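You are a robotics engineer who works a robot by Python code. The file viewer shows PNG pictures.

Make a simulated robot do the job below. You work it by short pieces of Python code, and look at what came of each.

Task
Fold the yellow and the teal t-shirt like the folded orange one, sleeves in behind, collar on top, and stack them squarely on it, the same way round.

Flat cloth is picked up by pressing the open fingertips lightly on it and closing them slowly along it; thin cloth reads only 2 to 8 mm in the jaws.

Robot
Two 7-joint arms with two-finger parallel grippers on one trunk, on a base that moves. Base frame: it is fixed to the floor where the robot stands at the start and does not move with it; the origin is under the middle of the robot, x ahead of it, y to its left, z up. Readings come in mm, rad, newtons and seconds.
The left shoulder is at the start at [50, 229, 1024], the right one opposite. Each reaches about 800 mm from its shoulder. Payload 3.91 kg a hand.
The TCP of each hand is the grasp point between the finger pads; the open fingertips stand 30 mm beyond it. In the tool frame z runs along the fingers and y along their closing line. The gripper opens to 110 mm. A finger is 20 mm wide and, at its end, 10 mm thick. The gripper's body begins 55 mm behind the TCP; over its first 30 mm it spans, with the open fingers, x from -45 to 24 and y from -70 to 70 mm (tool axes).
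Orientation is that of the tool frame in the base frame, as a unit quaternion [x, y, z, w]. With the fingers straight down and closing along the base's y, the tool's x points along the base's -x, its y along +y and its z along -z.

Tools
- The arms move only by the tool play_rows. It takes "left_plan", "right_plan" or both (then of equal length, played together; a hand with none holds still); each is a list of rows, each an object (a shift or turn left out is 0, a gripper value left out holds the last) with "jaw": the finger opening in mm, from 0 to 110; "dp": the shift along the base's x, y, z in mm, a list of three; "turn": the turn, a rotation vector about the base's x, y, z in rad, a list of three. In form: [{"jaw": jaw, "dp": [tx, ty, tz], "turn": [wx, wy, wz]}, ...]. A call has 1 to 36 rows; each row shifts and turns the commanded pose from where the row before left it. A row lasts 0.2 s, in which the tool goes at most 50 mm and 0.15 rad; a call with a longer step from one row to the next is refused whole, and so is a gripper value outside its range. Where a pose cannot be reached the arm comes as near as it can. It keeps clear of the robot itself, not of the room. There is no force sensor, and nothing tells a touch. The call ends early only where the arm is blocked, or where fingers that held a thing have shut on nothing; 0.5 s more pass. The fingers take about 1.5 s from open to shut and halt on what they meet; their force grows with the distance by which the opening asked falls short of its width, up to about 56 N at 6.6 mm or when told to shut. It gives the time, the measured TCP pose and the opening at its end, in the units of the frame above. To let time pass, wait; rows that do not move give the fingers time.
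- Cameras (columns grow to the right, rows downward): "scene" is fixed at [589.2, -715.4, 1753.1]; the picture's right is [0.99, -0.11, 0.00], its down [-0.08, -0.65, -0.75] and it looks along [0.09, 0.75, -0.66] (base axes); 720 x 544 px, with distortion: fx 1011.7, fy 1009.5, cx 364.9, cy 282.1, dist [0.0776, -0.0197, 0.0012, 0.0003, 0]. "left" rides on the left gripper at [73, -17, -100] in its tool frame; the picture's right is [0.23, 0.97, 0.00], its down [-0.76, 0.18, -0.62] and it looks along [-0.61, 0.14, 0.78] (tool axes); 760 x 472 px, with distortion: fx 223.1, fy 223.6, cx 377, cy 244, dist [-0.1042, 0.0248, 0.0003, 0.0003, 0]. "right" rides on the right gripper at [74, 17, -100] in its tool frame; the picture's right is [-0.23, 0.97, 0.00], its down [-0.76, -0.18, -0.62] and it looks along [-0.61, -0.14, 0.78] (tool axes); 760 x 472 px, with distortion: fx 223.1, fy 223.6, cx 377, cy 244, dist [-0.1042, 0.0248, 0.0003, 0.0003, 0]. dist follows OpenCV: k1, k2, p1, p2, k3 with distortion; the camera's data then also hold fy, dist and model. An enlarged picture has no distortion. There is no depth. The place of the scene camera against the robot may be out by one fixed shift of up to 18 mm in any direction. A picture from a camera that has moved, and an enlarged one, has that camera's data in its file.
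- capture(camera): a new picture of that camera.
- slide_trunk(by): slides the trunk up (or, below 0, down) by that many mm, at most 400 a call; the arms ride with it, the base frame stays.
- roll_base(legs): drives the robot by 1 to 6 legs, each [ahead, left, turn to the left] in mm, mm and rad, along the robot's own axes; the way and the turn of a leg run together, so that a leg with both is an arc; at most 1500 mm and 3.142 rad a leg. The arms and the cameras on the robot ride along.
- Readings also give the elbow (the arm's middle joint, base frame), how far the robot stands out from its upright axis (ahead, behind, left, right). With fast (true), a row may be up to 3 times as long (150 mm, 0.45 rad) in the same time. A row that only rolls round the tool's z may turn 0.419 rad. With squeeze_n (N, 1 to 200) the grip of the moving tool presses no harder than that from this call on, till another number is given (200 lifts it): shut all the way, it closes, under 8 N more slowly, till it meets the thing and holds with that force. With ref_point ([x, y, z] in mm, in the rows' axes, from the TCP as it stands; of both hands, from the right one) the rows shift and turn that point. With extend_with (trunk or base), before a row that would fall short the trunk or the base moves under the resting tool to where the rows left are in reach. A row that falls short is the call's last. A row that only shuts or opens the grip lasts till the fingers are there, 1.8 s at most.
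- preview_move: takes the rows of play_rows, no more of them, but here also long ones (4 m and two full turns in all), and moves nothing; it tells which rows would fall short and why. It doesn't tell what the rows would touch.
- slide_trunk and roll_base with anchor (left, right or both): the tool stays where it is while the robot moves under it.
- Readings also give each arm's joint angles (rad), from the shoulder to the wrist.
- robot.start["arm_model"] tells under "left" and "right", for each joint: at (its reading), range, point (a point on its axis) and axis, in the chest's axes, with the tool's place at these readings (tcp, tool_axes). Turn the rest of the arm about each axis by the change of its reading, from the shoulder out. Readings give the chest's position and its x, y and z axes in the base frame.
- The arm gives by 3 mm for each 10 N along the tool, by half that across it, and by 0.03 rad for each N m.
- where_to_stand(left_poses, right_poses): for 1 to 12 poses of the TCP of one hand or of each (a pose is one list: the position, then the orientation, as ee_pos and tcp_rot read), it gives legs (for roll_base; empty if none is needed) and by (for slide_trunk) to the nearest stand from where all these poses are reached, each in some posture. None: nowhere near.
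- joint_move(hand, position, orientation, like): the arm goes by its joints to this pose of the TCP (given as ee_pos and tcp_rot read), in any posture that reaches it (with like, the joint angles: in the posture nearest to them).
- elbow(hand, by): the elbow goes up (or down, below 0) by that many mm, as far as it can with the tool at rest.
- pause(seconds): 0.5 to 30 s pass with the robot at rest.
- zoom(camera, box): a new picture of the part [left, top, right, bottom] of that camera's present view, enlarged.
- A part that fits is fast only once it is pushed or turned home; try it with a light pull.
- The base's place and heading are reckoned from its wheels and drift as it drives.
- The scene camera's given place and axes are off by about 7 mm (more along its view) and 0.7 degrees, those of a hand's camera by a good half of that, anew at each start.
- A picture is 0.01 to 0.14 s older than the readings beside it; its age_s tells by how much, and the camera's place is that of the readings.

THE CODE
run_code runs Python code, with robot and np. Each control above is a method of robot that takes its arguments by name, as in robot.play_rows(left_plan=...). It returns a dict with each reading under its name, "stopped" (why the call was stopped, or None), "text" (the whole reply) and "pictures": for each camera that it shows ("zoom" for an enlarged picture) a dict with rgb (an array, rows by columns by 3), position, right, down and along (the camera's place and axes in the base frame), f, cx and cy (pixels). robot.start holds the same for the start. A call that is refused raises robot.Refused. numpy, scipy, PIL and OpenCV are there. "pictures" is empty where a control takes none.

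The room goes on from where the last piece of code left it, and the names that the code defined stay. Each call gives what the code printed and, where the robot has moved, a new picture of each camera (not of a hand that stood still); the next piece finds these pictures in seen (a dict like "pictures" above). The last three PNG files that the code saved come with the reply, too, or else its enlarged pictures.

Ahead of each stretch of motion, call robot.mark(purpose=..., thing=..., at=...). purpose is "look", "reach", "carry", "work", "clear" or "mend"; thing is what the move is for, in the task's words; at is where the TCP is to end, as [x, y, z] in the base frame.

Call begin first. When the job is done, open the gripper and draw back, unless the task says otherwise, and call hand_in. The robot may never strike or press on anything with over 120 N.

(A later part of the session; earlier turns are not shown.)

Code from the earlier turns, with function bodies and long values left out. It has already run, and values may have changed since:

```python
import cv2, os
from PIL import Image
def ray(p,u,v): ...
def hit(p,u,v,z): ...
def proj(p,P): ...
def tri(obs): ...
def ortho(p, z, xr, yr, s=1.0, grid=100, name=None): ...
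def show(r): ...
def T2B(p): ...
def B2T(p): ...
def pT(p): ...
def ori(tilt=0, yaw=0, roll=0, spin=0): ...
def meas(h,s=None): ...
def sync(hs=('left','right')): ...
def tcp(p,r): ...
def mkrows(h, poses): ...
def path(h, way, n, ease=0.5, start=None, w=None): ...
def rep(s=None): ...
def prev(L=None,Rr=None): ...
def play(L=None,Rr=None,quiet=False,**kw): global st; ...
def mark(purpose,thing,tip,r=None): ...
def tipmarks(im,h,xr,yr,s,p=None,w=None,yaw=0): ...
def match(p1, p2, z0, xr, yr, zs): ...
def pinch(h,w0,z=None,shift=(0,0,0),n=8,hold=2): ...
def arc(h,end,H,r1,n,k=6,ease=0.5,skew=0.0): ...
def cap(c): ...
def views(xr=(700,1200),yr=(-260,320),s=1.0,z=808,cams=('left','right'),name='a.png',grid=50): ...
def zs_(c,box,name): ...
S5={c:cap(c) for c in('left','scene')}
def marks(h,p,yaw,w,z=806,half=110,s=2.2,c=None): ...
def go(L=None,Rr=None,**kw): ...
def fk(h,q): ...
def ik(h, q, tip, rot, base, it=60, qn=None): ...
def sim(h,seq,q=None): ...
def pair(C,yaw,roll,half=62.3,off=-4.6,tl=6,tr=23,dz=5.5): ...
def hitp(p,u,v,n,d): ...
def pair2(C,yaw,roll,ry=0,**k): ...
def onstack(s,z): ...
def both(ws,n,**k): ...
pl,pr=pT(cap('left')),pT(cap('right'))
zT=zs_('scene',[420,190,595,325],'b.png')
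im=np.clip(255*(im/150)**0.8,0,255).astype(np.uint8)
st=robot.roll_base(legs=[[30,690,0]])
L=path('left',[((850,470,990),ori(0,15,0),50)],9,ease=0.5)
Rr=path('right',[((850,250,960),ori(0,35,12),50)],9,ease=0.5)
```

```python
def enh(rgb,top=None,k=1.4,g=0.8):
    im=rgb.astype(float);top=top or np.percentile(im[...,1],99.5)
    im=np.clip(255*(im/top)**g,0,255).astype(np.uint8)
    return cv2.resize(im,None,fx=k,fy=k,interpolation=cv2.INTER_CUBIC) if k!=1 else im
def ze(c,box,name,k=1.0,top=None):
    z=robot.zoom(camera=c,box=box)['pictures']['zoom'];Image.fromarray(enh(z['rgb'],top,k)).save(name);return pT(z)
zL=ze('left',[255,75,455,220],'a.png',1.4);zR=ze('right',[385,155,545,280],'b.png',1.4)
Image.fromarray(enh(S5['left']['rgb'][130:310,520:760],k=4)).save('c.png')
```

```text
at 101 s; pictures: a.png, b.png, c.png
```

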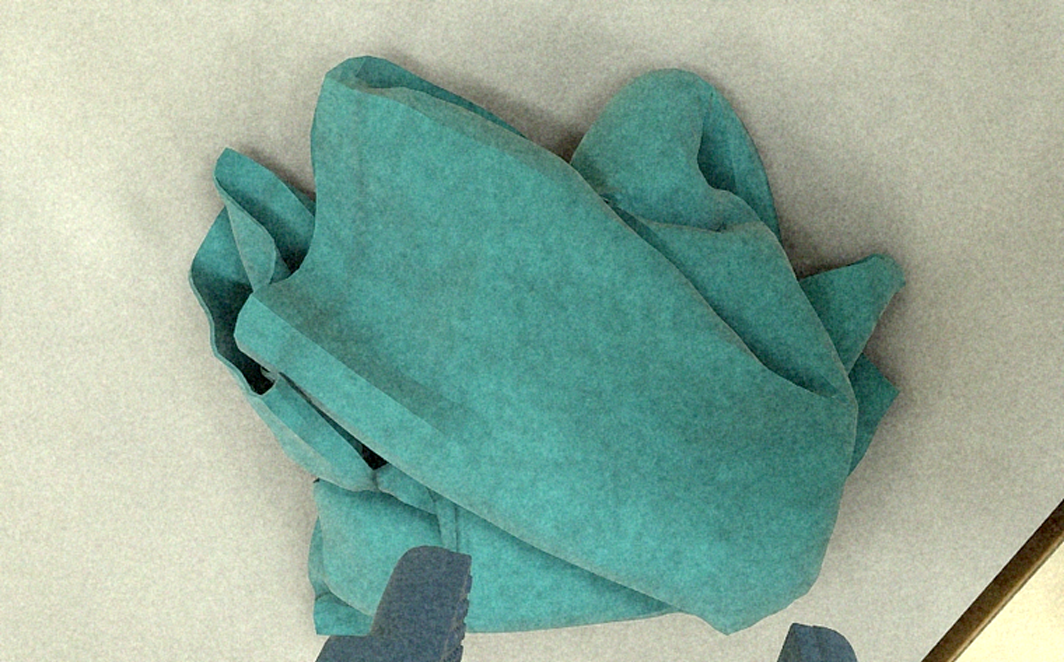

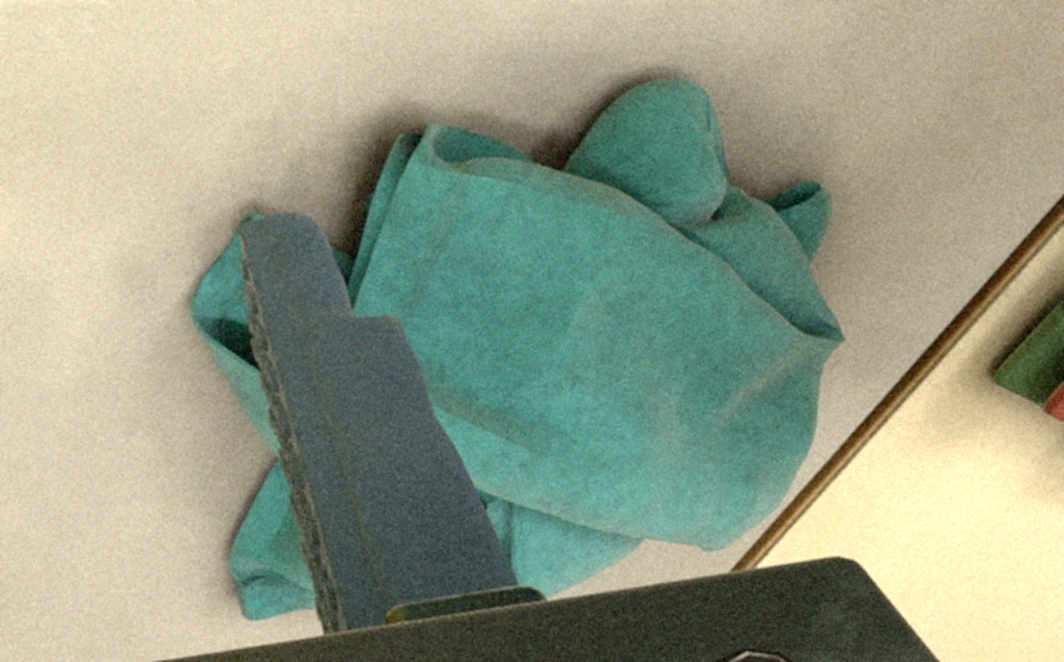

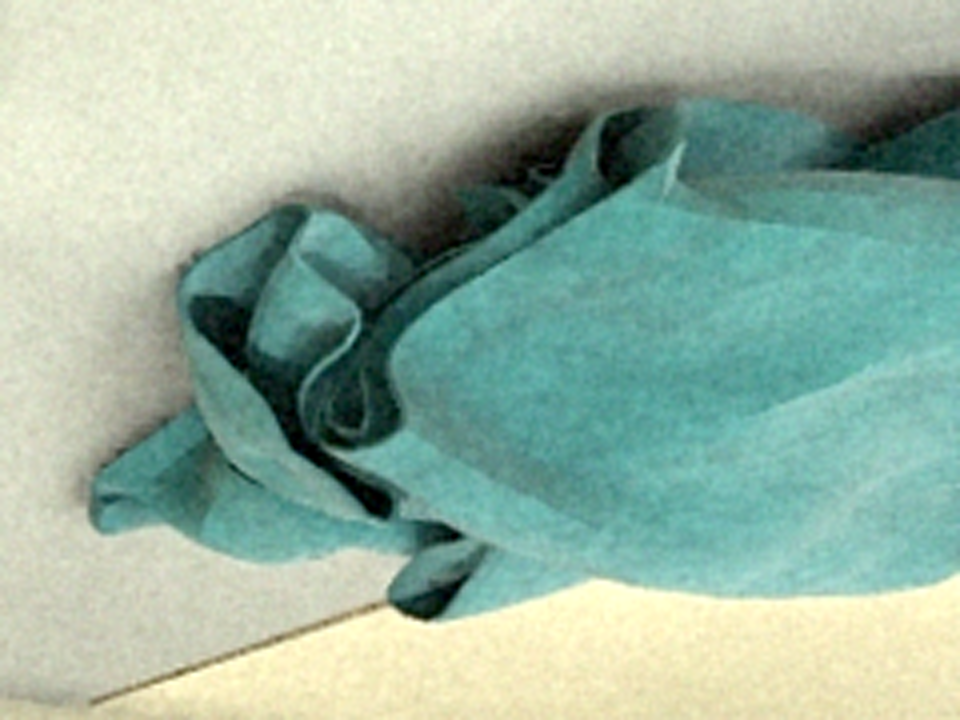

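```python
oL=(zL,328/1.4,76/1.4);oR=(zR,430/1.4,127/1.4);oS=(pT(zT),255/1.5,617/1.5);o5=(pT(S5['left']),520+684/4,130+142/4)
print('A',tri([oL,oS]),tri([oL,o5]),tri([oL,oR]),tri([oL,oR,oS,o5]))
print('curl',tri([(zL,252/1.4,297/1.4),(pT(zT),517/1.5,513/1.5)]))
print('low loop',tri([(zL,228/1.4,150/1.4),(pT(zT),442/1.5,740/1.5)]))
print('ridge',tri([(zL,838/1.4,395/1.4),(pT(zT),222/1.5,130/1.5),(zR,840/1.4,338/1.4)]))
views(xr=(760,1060),yr=(320,640),s=2,z=850,cams=('left',))
```

```text
A (array([821.14044552, 370.98760004, 825.9484453 ]), [8.578707220206379, 8.578707220206216]) (array([820.4844029 , 372.65370114, 830.98726222]), [8.475534595928968, 8.475534595928934]) (array([828.12972063, 372.61743112, 835.46973622]), [0.19814341333062718, 0.19814341333034205]) (array([820.63041775, 373.025859  , 828.95903732]), [8.746404661502934, 8.50413471354261, 9.256174752362861, 8.37752908706577])
curl (array([875.07621957, 372.85394587, 854.54809495]), [5.104926578802183, 5.104926578802255])
low loop (array([857.90334747, 346.91084524, 808.57331256]), [4.358576847977345, 4.358576847977329])
ridge (array([829.25146051, 524.86492791, 850.15687319]), [0.603726147483675, 9.973984202509753, 10.575593865814845])
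at 101 s; pictures: a.png
```

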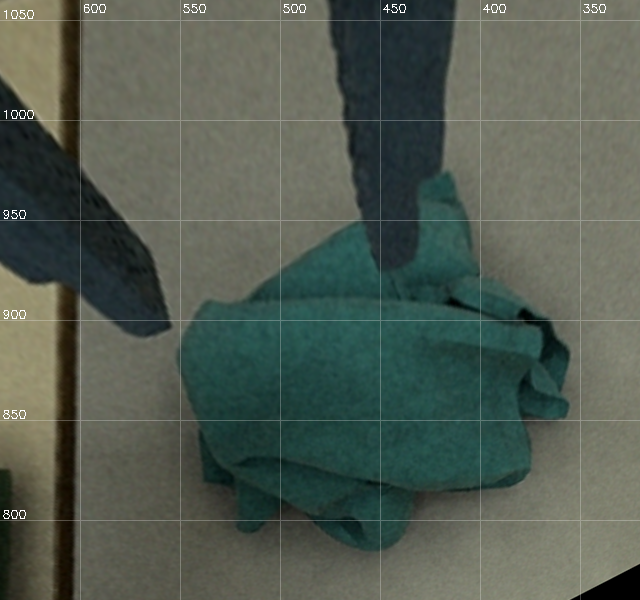

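```python
pl,pr=pT(cap('left')),pT(cap('right'));ps=pT(cap('scene'))
print('corner',tri([(pl,598,38),(pr,626,116)]),hit(pl,598,38,801),hit(pr,626,116,805),hit(ps,319.5,198,801))
print('near edge',hit(pl,571,0,801),hit(pr,520,0,805),hit(ps,319.5,540,801))
print('left edge',hit(pl,385,290,801),hit(pr,510,260,805),hit(ps,689,191,801))
a=ortho(pl,801,(560,1260),(100,700),0.9,grid=50);b=ortho(pr,805,(560,1260),(100,700),0.9,grid=50)
Image.fromarray(enh(np.hstack([a,b]),k=1)).save('a.png')
```

```text
corner (array([643.3894061 , 622.79860645, 816.7729814 ]), [5.79645314093633, 5.796453140936423]) [629.34331464 633.80036829 801.        ] [643.68593906 637.4146532  805.        ] [618.91127162 628.2550263  801.        ]
near edge [627.67478472 579.22589483 801.        ] [635.63986734 368.07650491 805.        ] [617.32939113  -8.0883792  801.        ]
left edge [1112.74714274  631.7131418   801.        ] [941.58127804 633.10562695 805.        ] [1203.68145424  624.0744548   801.        ]
at 101 s; pictures: a.png
```

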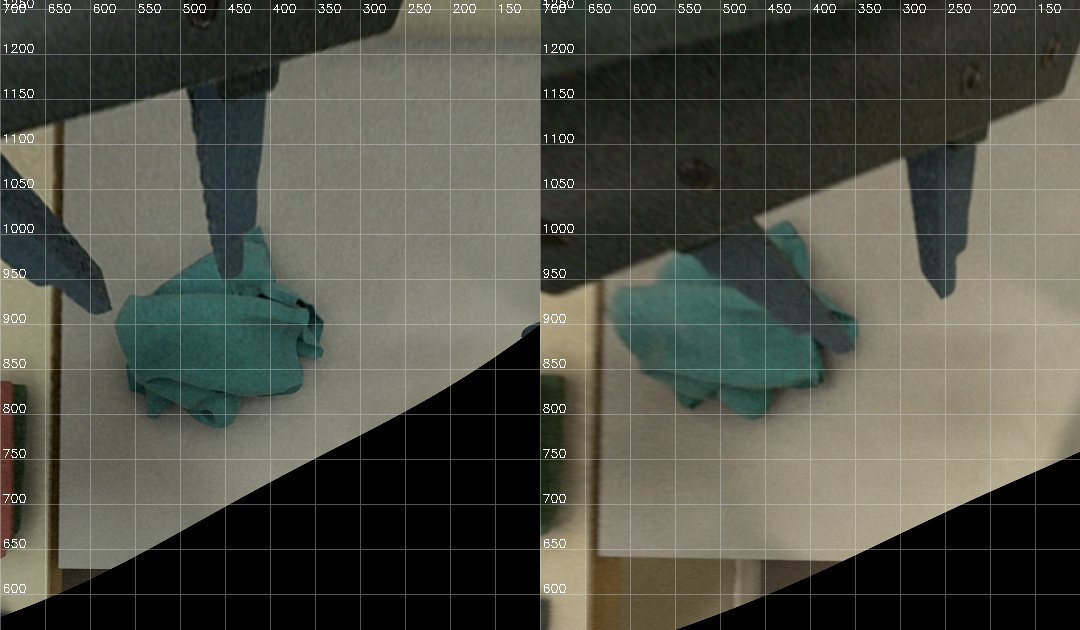

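```python
SC=np.array([11,6,0.])
_pT=pT
def pT(p):
    q=_pT(p)
    if abs(p['position'][2]-1753.1)<0.5: q['position']=q['position']+SC
    return q
L=path('left',[((828,405,905),ori(12,0,0,70),46),((826,387,862),ori(20,0,0,90))],12,ease=0.4)
Rr=path('right',[((800,90,1000),ori(40,35,0),70)],12,ease=0.6)
mark('reach','teal t-shirt',(832,387,822),ori(20,0,0,90))
if go(L,Rr):
    zL2=ze('left',[290,110,500,260],'a.png',1.2)
    Image.fromarray(enh(marks('left',(832,387,0),90,46,830),k=1)).save('b.png')
```

```text
t 103.6 stopped None chest [ 398.  317. 1159.]
left tip [826.1 387.4 861.9] err [ 0.1  0.4 -0.1] rot err [0.  0.2 0. ] w 46.1 elb [ 721.  685. 1101.] q [1.368, 0.532, -1.663, 2.04, -2.162, 1.471, -0.003]
right tip [ 799.9   90.9 1000.1] err [-0.1  0.9  0.1] rot err [-0.  -0.3  0.4] w 70.1 elb [ 489. -220. 1166.] q [1.819, 1.492, -1.787, 2.431, -1.792, 0.916, -2.742]
at 104 s; pictures: scene, right, left, a.png, b.png
```

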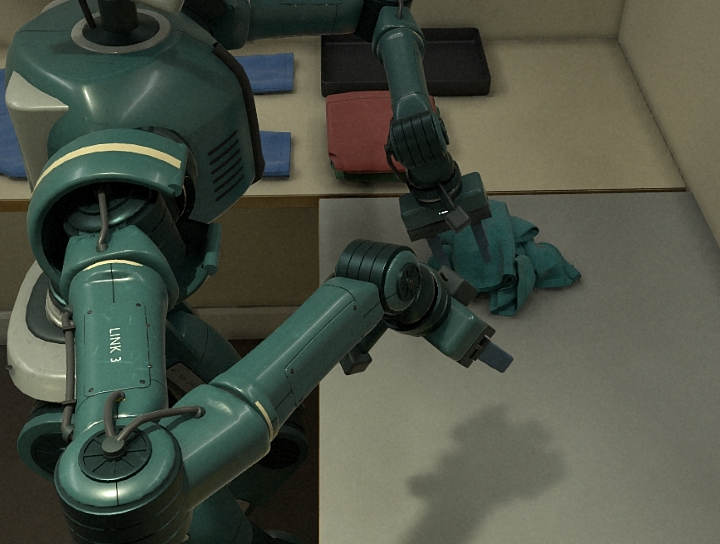

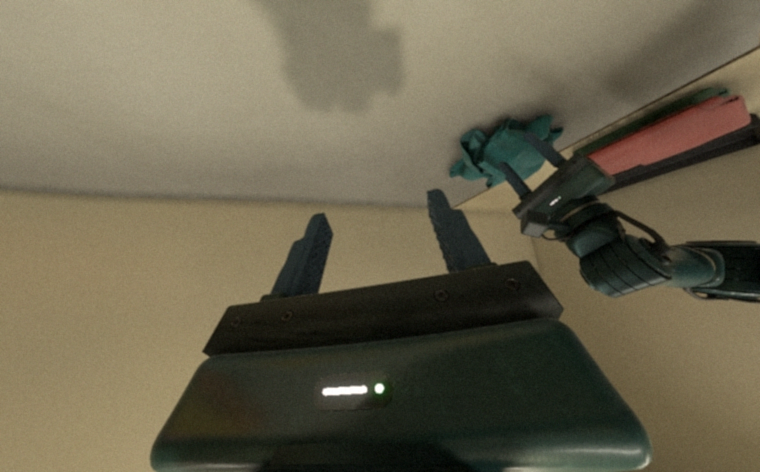

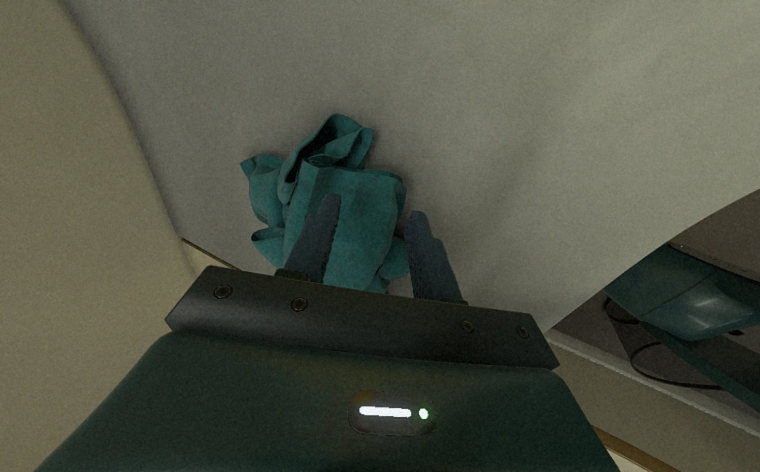

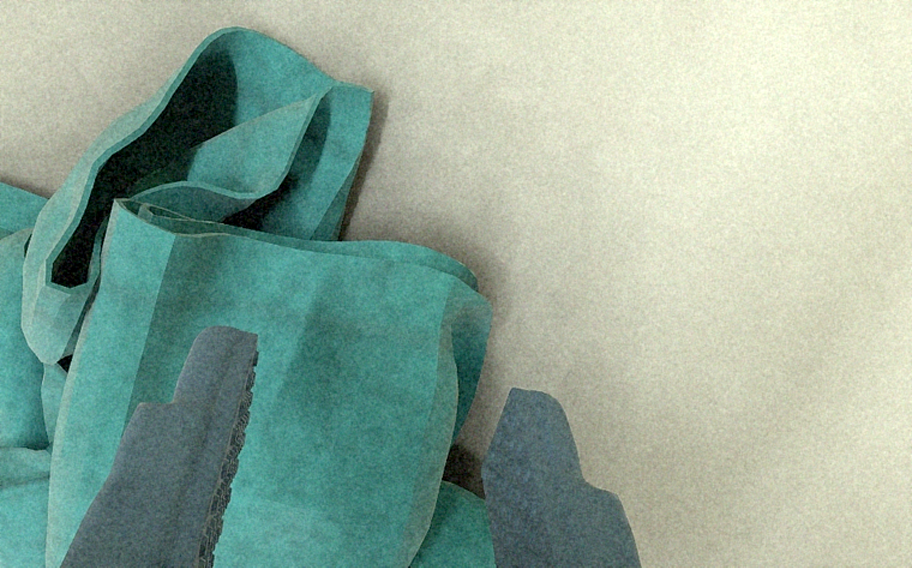

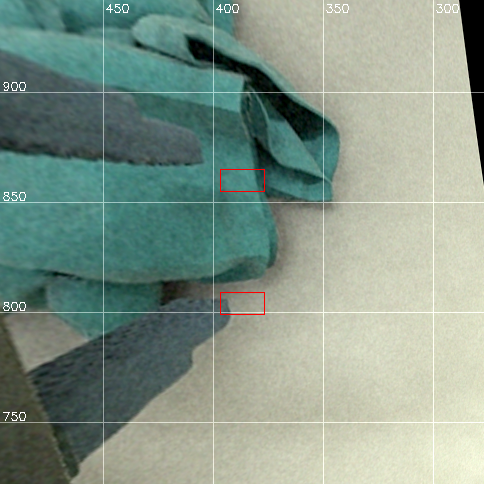

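```python
L=path('left',[((831,389,824),ori(20,0,0,90))],4,ease=1)
p,r=L[-1][:2]
L+=[(p+np.array([1,0,0.3])*i,r,46*(1-i/6)) for i in range(1,7)]+[(p+np.array([6,0,1.8]),r,None)]
mark('reach','teal t-shirt',(831,389,824),ori(20,0,0,90))
if go(L,None):
    ze('left',[290,110,500,260],'a.png',1.2)
```

```text
t 106.0 stopped None chest [ 398.  317. 1159.]
left tip [837.4 389.5 825.6] err [ 0.4  0.5 -0.2] rot err [ 0.1 -0.1 -0. ] w 6.4 elb [ 718.  682. 1084.] q [1.309, 0.522, -1.707, 1.965, -2.243, 1.398, -0.028]
right tip [ 800.1   91.1 1000. ] err [ 0.1  1.1 -0. ] rot err [-0.  -0.2  0.3] w 70.1 elb [ 490. -220. 1166.] q [1.819, 1.491, -1.787, 2.429, -1.792, 0.918, -2.74]
at 106 s; pictures: scene, left, a.png
```

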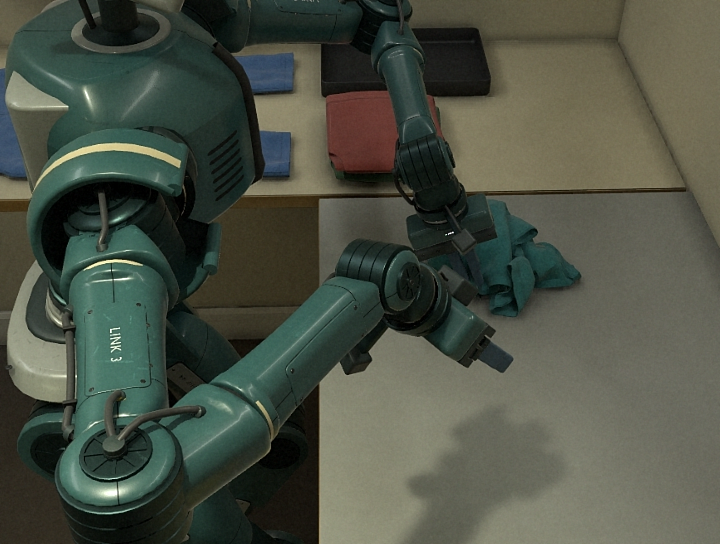

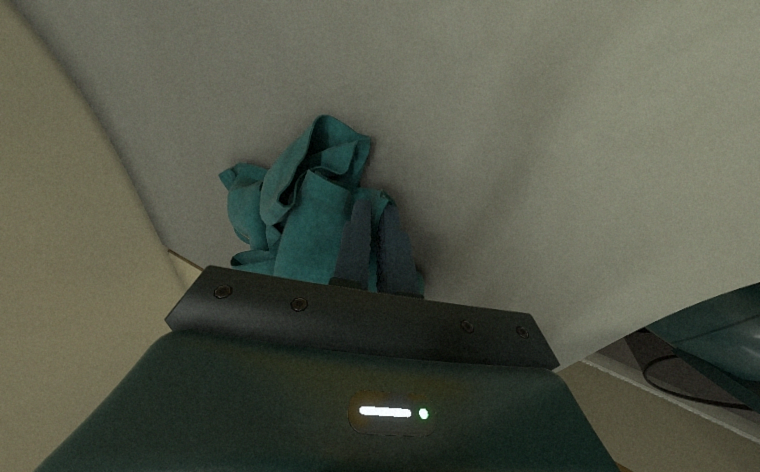

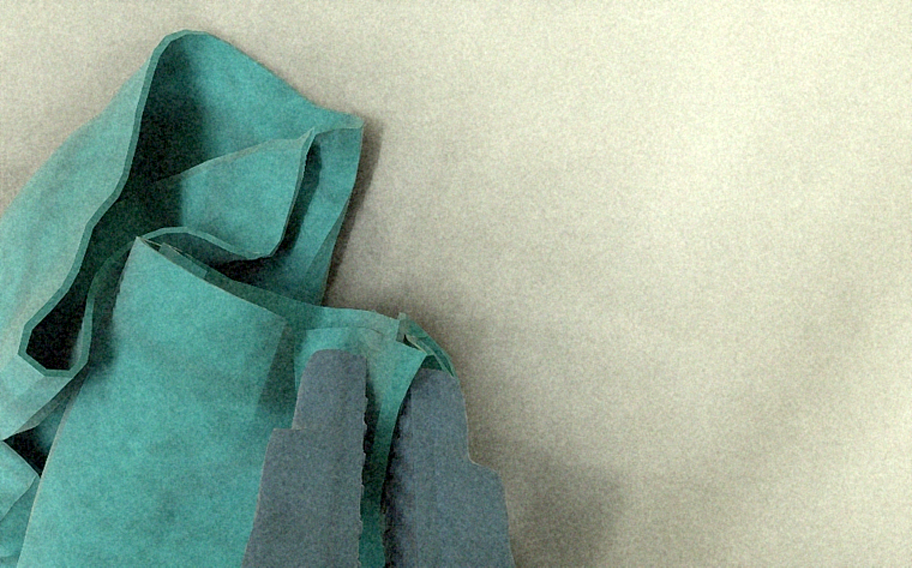

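```python
L=path('left',[((830,405,885),ori(20,0,0,88)),((815,490,965),ori(20,0,0,75))],9,ease=0.6)
Rr=path('right',[((830,220,930),ori(22,15,10),50)],9,ease=0.6)
mark('work','teal t-shirt',(815,490,965),ori(20,0,0,75))
if go(L,Rr):
    zL3=ze('left',[230,0,520,200],'a.png',1.2)
    zS3=ze('scene',[400,120,620,340],'b.png',1.3)
```

```text
t 108.2 stopped None chest [ 398.  317. 1159.]
left tip [815.2 490.1 965. ] err [0.2 0.1 0. ] rot err [0.1 0.  0.1] w 4.3 elb [ 656.  777. 1164.] q [1.592, 0.911, -1.546, 2.258, -1.876, 1.522, -0.475]
right tip [830.6 220.7 929.5] err [ 0.6  0.7 -0.5] rot err [0.1 0.  0.2] w 50.1 elb [ 676. -120. 1188.] q [1.721, 0.791, -1.841, 2.15, -1.855, 1.047, -1.998]
at 108 s; pictures: scene, right, left, a.png, b.png
```

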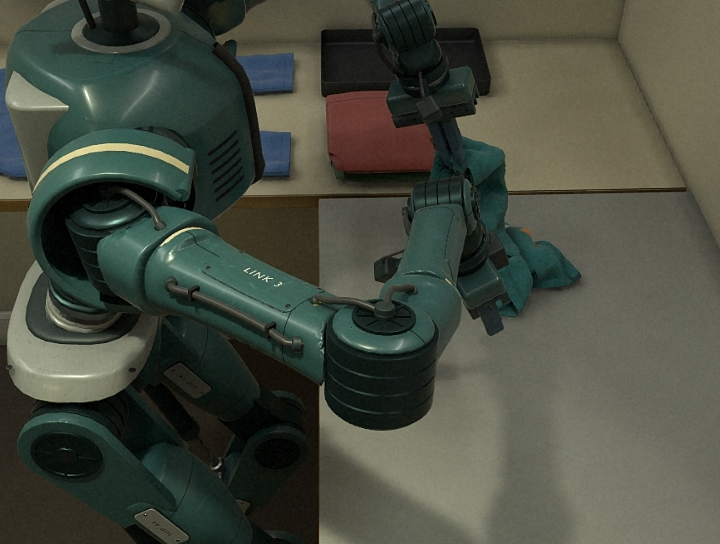

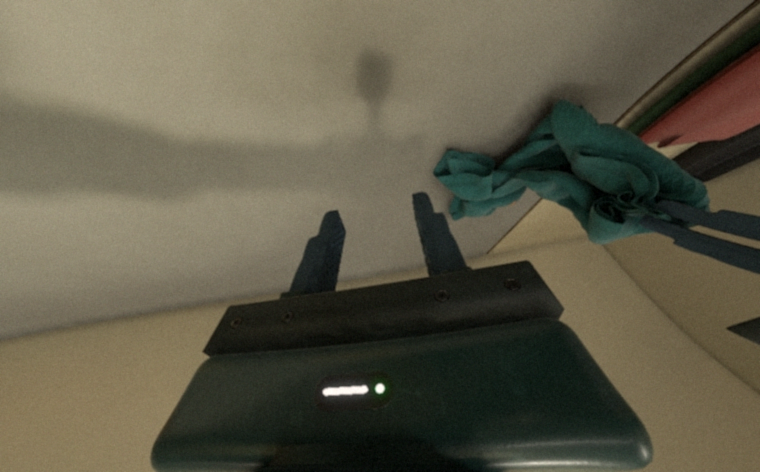

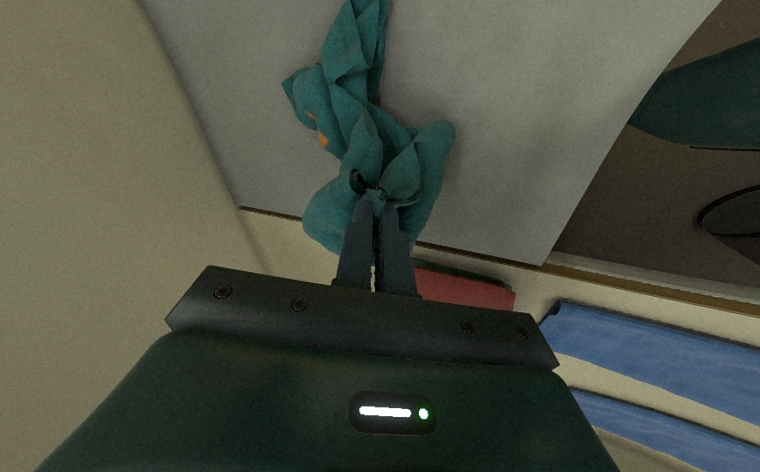

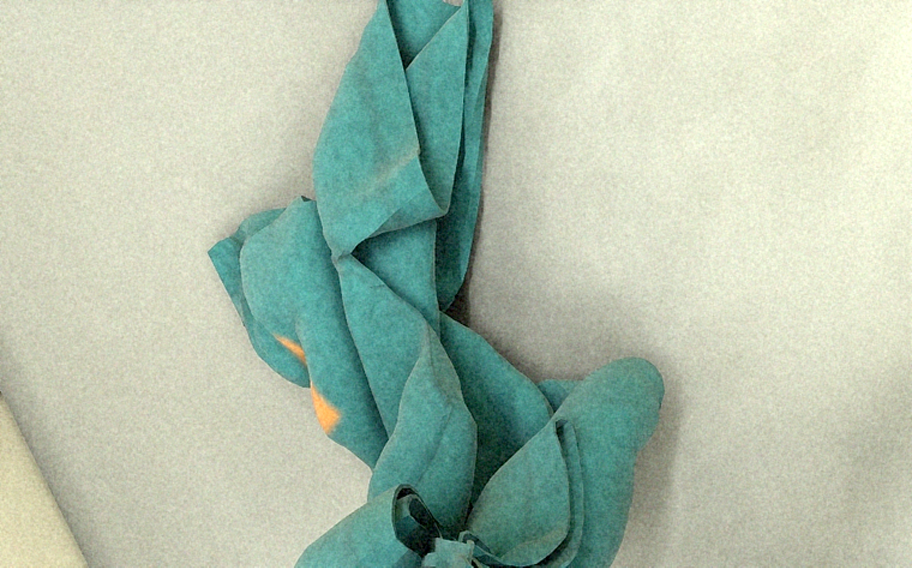

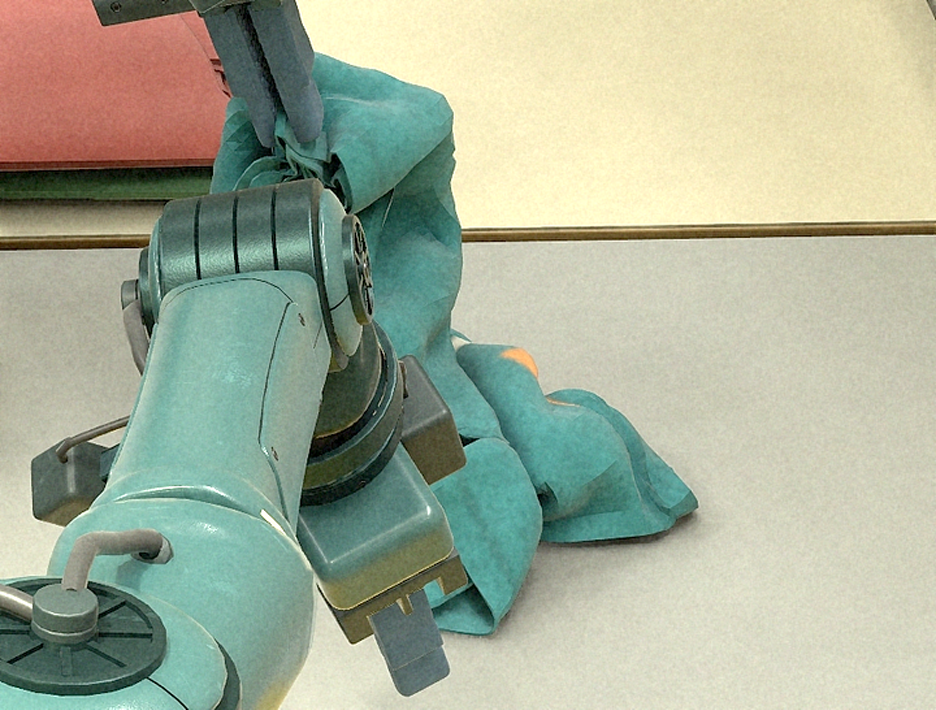

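```python
ze('right',[530,90,730,260],'a.png',1.4);ze('left',[320,130,440,230],'b.png',1.3);ze('right',[420,120,580,240],'c.png',1.3);
```

```text
at 109 s; pictures: a.png, b.png, c.png
```

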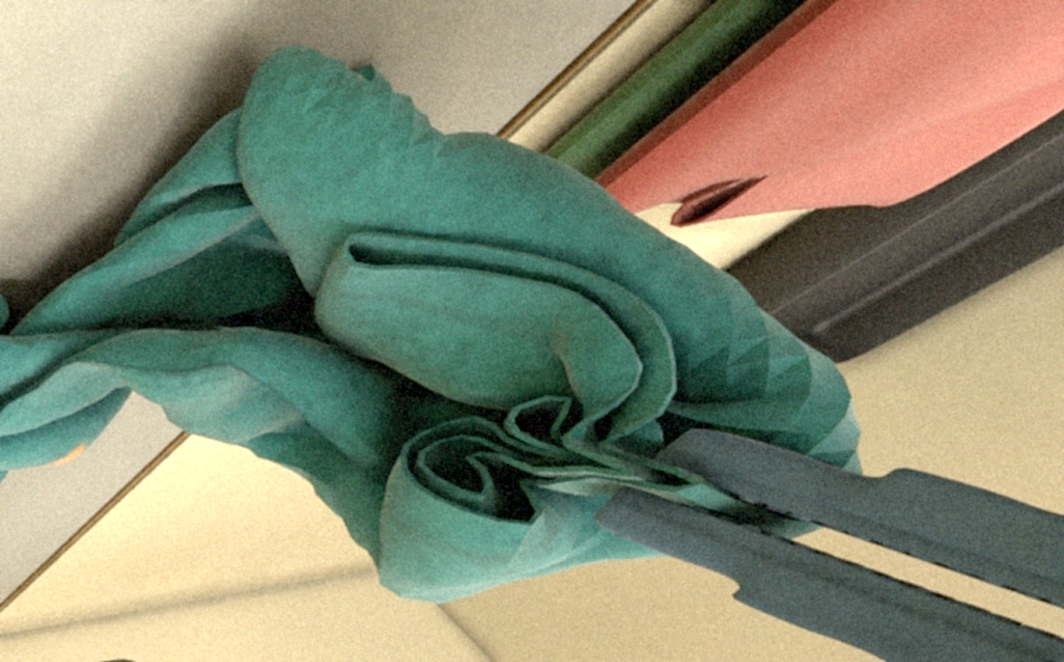

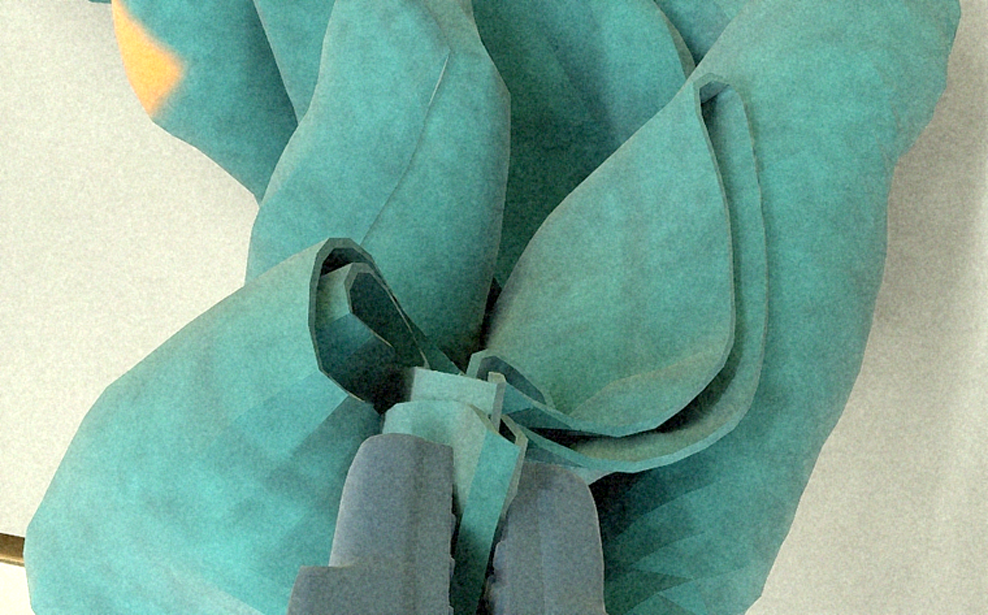

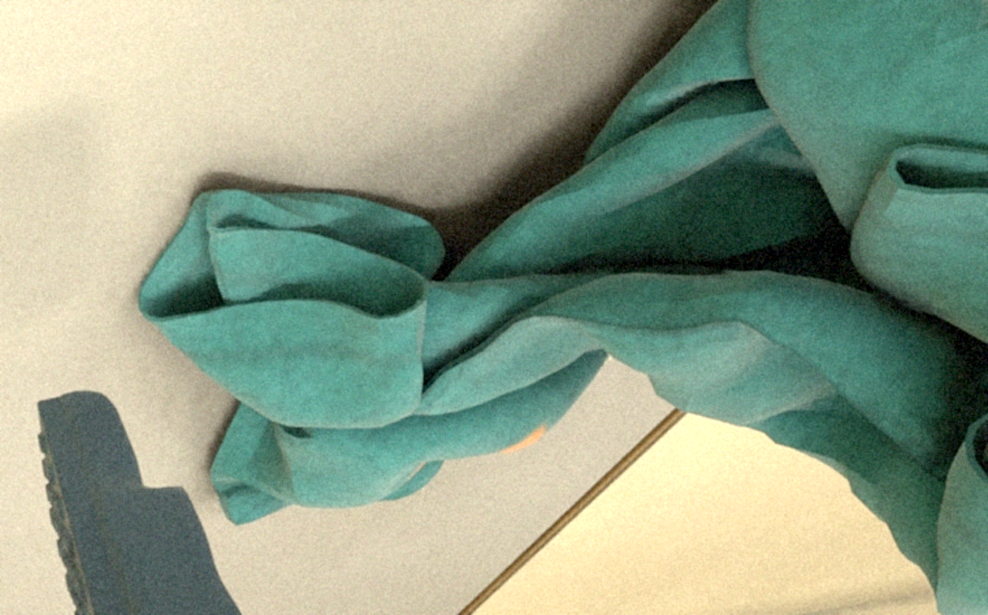

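```python
zr_=pT(robot.zoom(camera='right',box=[530,90,730,260])['pictures']['zoom']);zl_=pT(robot.zoom(camera='left',box=[320,130,440,230])['pictures']['zoom'])
def o(z,u,v,k): return (z,u/k,v/k)
print('C1',tri([o(zr_,350,250,1.4),o(zl_,712,85,1.3)]))
print('hem bend',tri([o(zr_,640,375,1.4),o(zl_,725,370,1.3)]))
print('hem in',tri([o(zr_,585,420,1.4),o(zl_,570,420,1.3)]))
print('small curl',tri([o(zr_,508,418,1.4),o(zl_,480,355,1.3)]))
print('big curl',tri([o(zr_,410,450,1.4),o(zl_,335,240,1.3)]))
print('bulge low',tri([o(zr_,275,55,1.4),o(zL3,645,360,1.2)]))
print('seam',tri([o(zr_,320,320,1.4),o(zl_,560,205,1.3)]))
print(zr_['position'],zl_['position'])
```

```text
C1 (array([816.71099845, 464.85020517, 880.98907561]), [8.635063483985718, 8.63506348398575])
hem bend (array([802.63954079, 475.85953648, 948.83691572]), [11.739333536290918, 11.73933353629101])
hem in (array([820.15147142, 486.1795503 , 947.19368121]), [10.606762029293904, 10.606762029294092])
small curl (array([832.9726248 , 485.83084778, 935.91734612]), [7.520866711694267, 7.520866711694281])
big curl (array([851.9713722 , 475.36743428, 931.00431538]), [4.5403039833152, 4.54030398331544])
bulge low (array([792.30977436, 454.6333282 , 827.64692749]), [5.611461773954025, 5.611461773953645])
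seam (array([841.14956822, 484.192184  , 880.38133186]), [9.65297653693474, 9.652976536934741])
[ 718.65869863  183.85756684 1024.        ] [ 768.73432879  414.56095057 1086.9       ]
at 109 s; pictures: 208_zoom.png, 209_zoom.png
```

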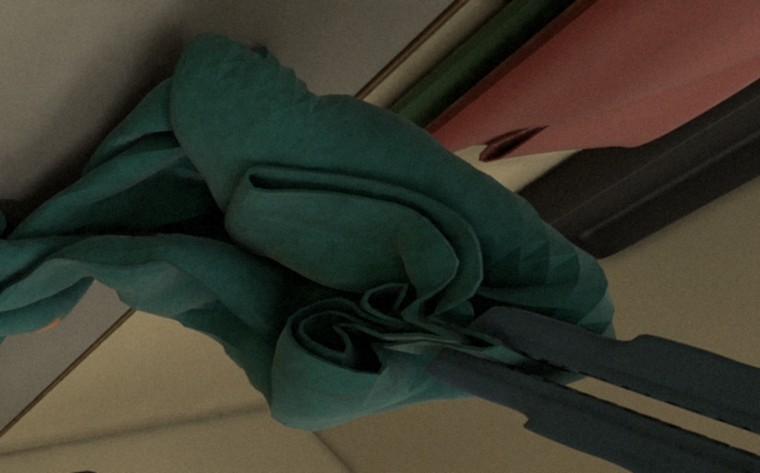

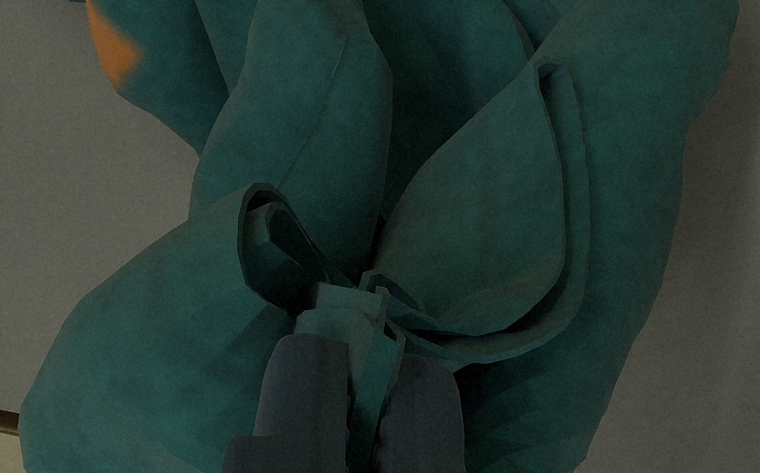

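```python
L=path('left',[((850,455,1100),ori(32,0,0,75)),((900,410,1275),ori(50,0,0,75))],24,ease=0.5)
Rr=path('right',[((835,200,990),ori(38,25,5,-60),60),((835,210,1080),ori(55,42,0,-120)),((830,240,1150),ori(72,55,0,-180))],24,ease=0.15,w=[1/3,2/3,1])
prev(L,Rr)
```

```text
left_plan 24 max step 17.1 0.029
right_plan 24 max step 12.3 0.131
every row is in reach
at 109 s; pictures: scene
```

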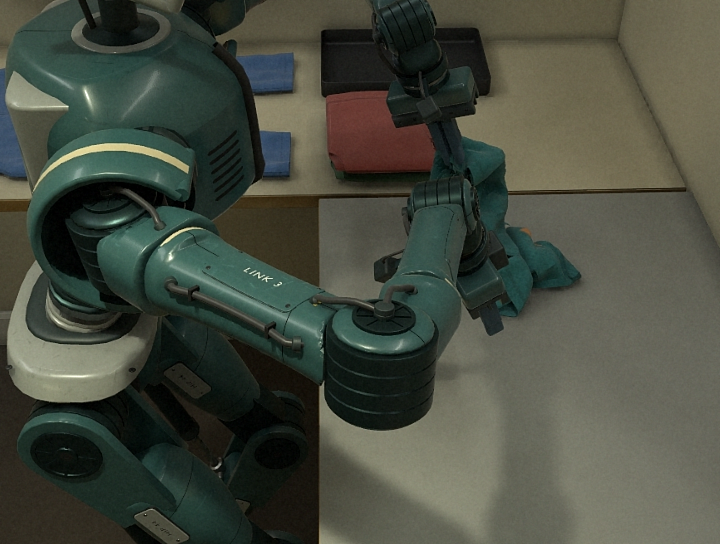

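```python
mark('work','teal t-shirt',(900,410,1275),ori(50,0,0,75))
go(L,Rr)
```

```text
t 113.9 stopped None chest [ 398.  317. 1159.]
left tip [ 900.7  410.5 1274.7] err [ 0.7  0.5 -0.3] rot err [-0.3 -0.   0.1] w 4.3 elb [ 687.  686. 1303.] q [2.098, 0.532, -1.318, 1.822, -1.843, 1.714, -0.592]
right tip [ 830.1  240.9 1149.6] err [ 0.1  0.9 -0.4] rot err [ 0.   0.2 -0.1] w 60.1 elb [ 576. -195. 1163.] q [1.566, 1.197, -1.325, 2.356, -1.799, 0.529, 0.419]
at 114 s; pictures: scene, right, left
```

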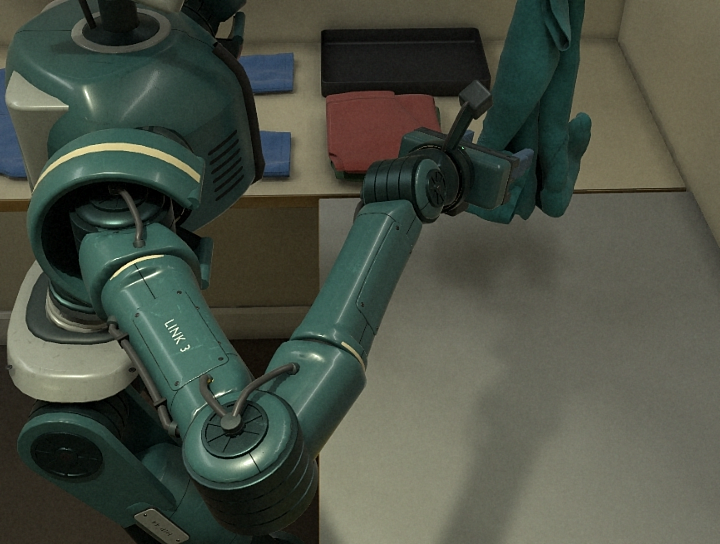

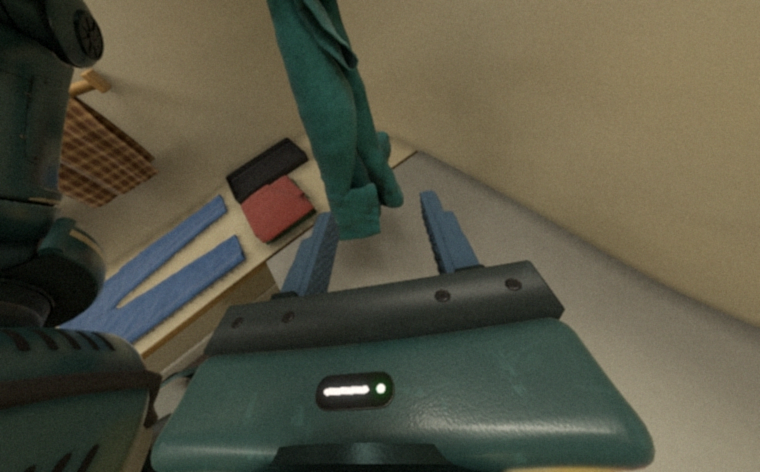

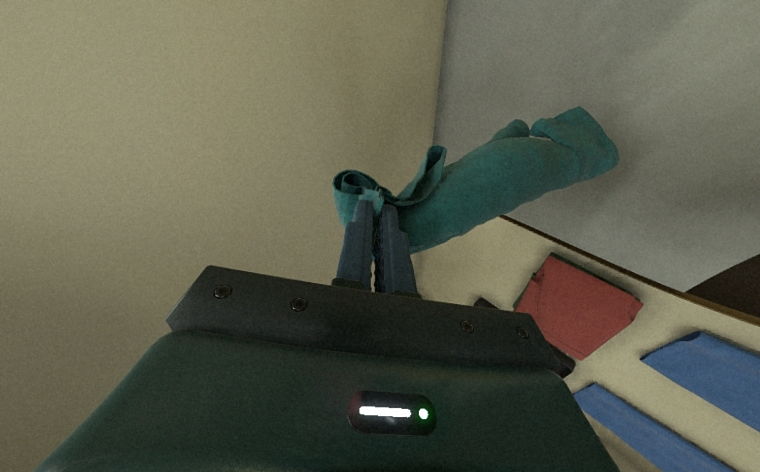

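```python
zr_=ze('right',[230,0,430,130],'a.png',1.3);zl_=ze('left',[310,110,490,240],'b.png',1.3);zs=ze('scene',[460,0,620,230],'c.png',1.5)
```

```text
at 115 s; pictures: a.png, b.png, c.png
```

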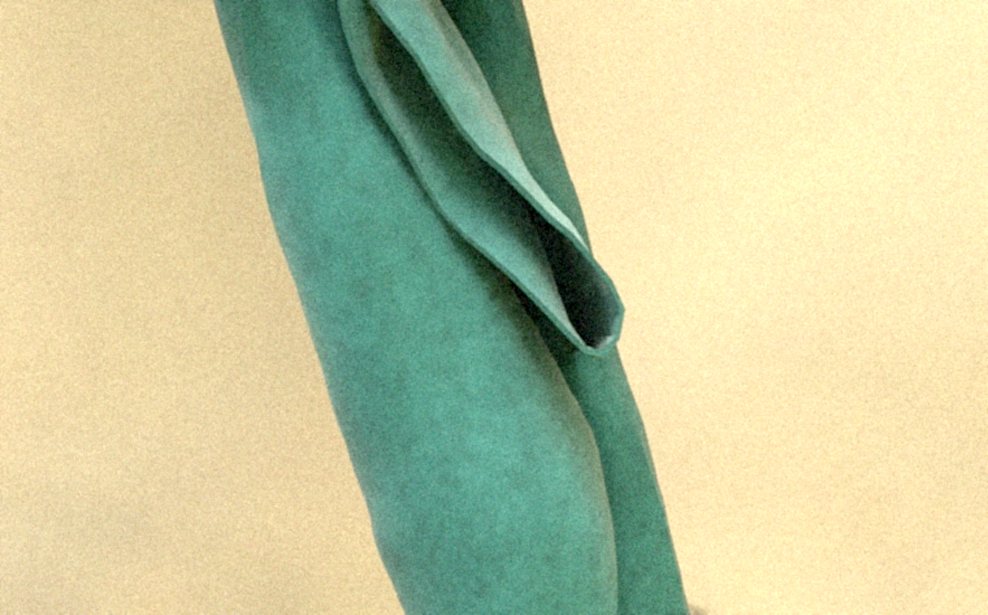

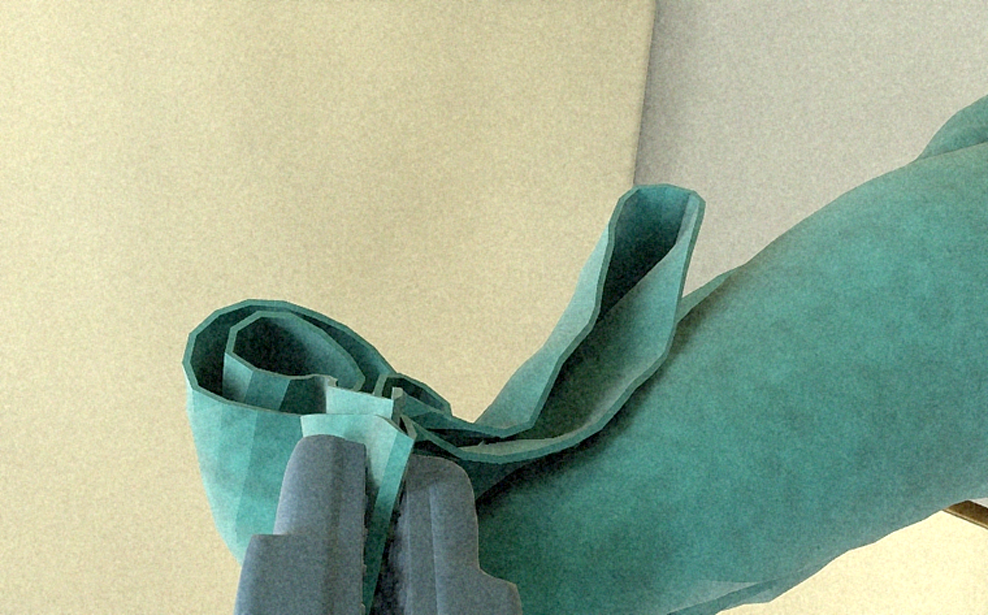

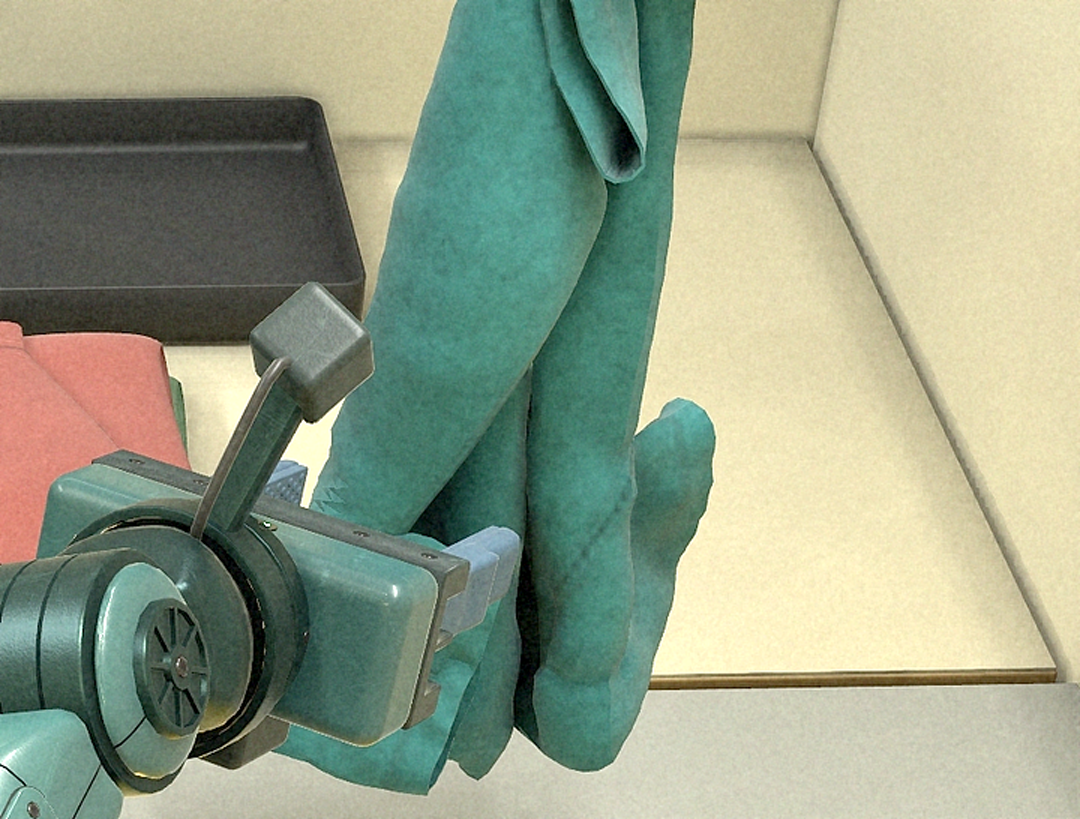

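```python
a=o(zr_,605,345,1.3);b=o(zl_,665,187,1.3);c=o(zs,627,178,1.5)
print(tri([a,b]),tri([a,c]),tri([b,c]),tri([a,b,c]),sep='\n')
a=o(zr_,445,215,1.3);b=o(zl_,668,355,1.3);c=o(zs,555,75,1.5)
print('edge',tri([a,b,c]))
print('bottom',tri([(pT(cap('right')),376,236),(pT(cap('scene')),510,222)]))
```

```text
(array([ 926.40813119,  390.24108509, 1181.32072619]), [1.8004978100942066, 1.8004978100945126])
(array([ 922.43466787,  382.69553493, 1186.01153528]), [1.7739981043565478, 1.7739981043567794])
(array([ 922.99247935,  389.89979579, 1183.68676041]), [0.28270779763766685, 0.28270779763749443])
(array([ 924.59454375,  389.50221455, 1182.93640446]), [2.7653662478967647, 1.364847464599162, 1.6744329726948437])
edge (array([ 900.60417972,  407.07718889, 1212.13646403]), [4.6318676938529135, 3.4638446777429825, 1.2305067750696925])
bottom (array([874.96641519, 363.37469393, 954.20229258]), [3.5531067217507526, 3.5531067217507117])
at 115 s; pictures: none, as the robot has not moved
```

```python
rC=ori(74,55,0,-163);aC=rC.apply([0,0,1]);PC=np.array([928,404,1185.])
Rr=path('right',[(PC-40*aC,rC,42)],6,ease=0.8)
mark('reach','teal t-shirt',PC,rC)
if go(None,Rr):
    zr_=ze('right',[290,110,470,260],'a.png',1.2);zl_=ze('left',[360,80,540,220],'b.png',1.2);zs=ze('scene',[500,0,620,90],'c.png',1.2)
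```

```text
t 116.9 stopped None chest [ 398.  317. 1159.]
left tip [ 900.5  410.3 1274.4] err [ 0.5  0.3 -0.6] rot err [-0.3 -0.   0.1] w 4.3 elb [ 687.  686. 1303.] q [2.098, 0.532, -1.318, 1.822, -1.843, 1.714, -0.592]
right tip [ 907.   373.2 1195.7] err [ 1.   0.7 -0.3] rot err [ 0.2 -0.   0.1] w 42.1 elb [ 706.  -82. 1188.] q [1.667, 0.637, -1.36, 1.972, -2.072, 0.628, 0.398]
at 117 s; pictures: scene, right, a.png, b.png, c.png
```

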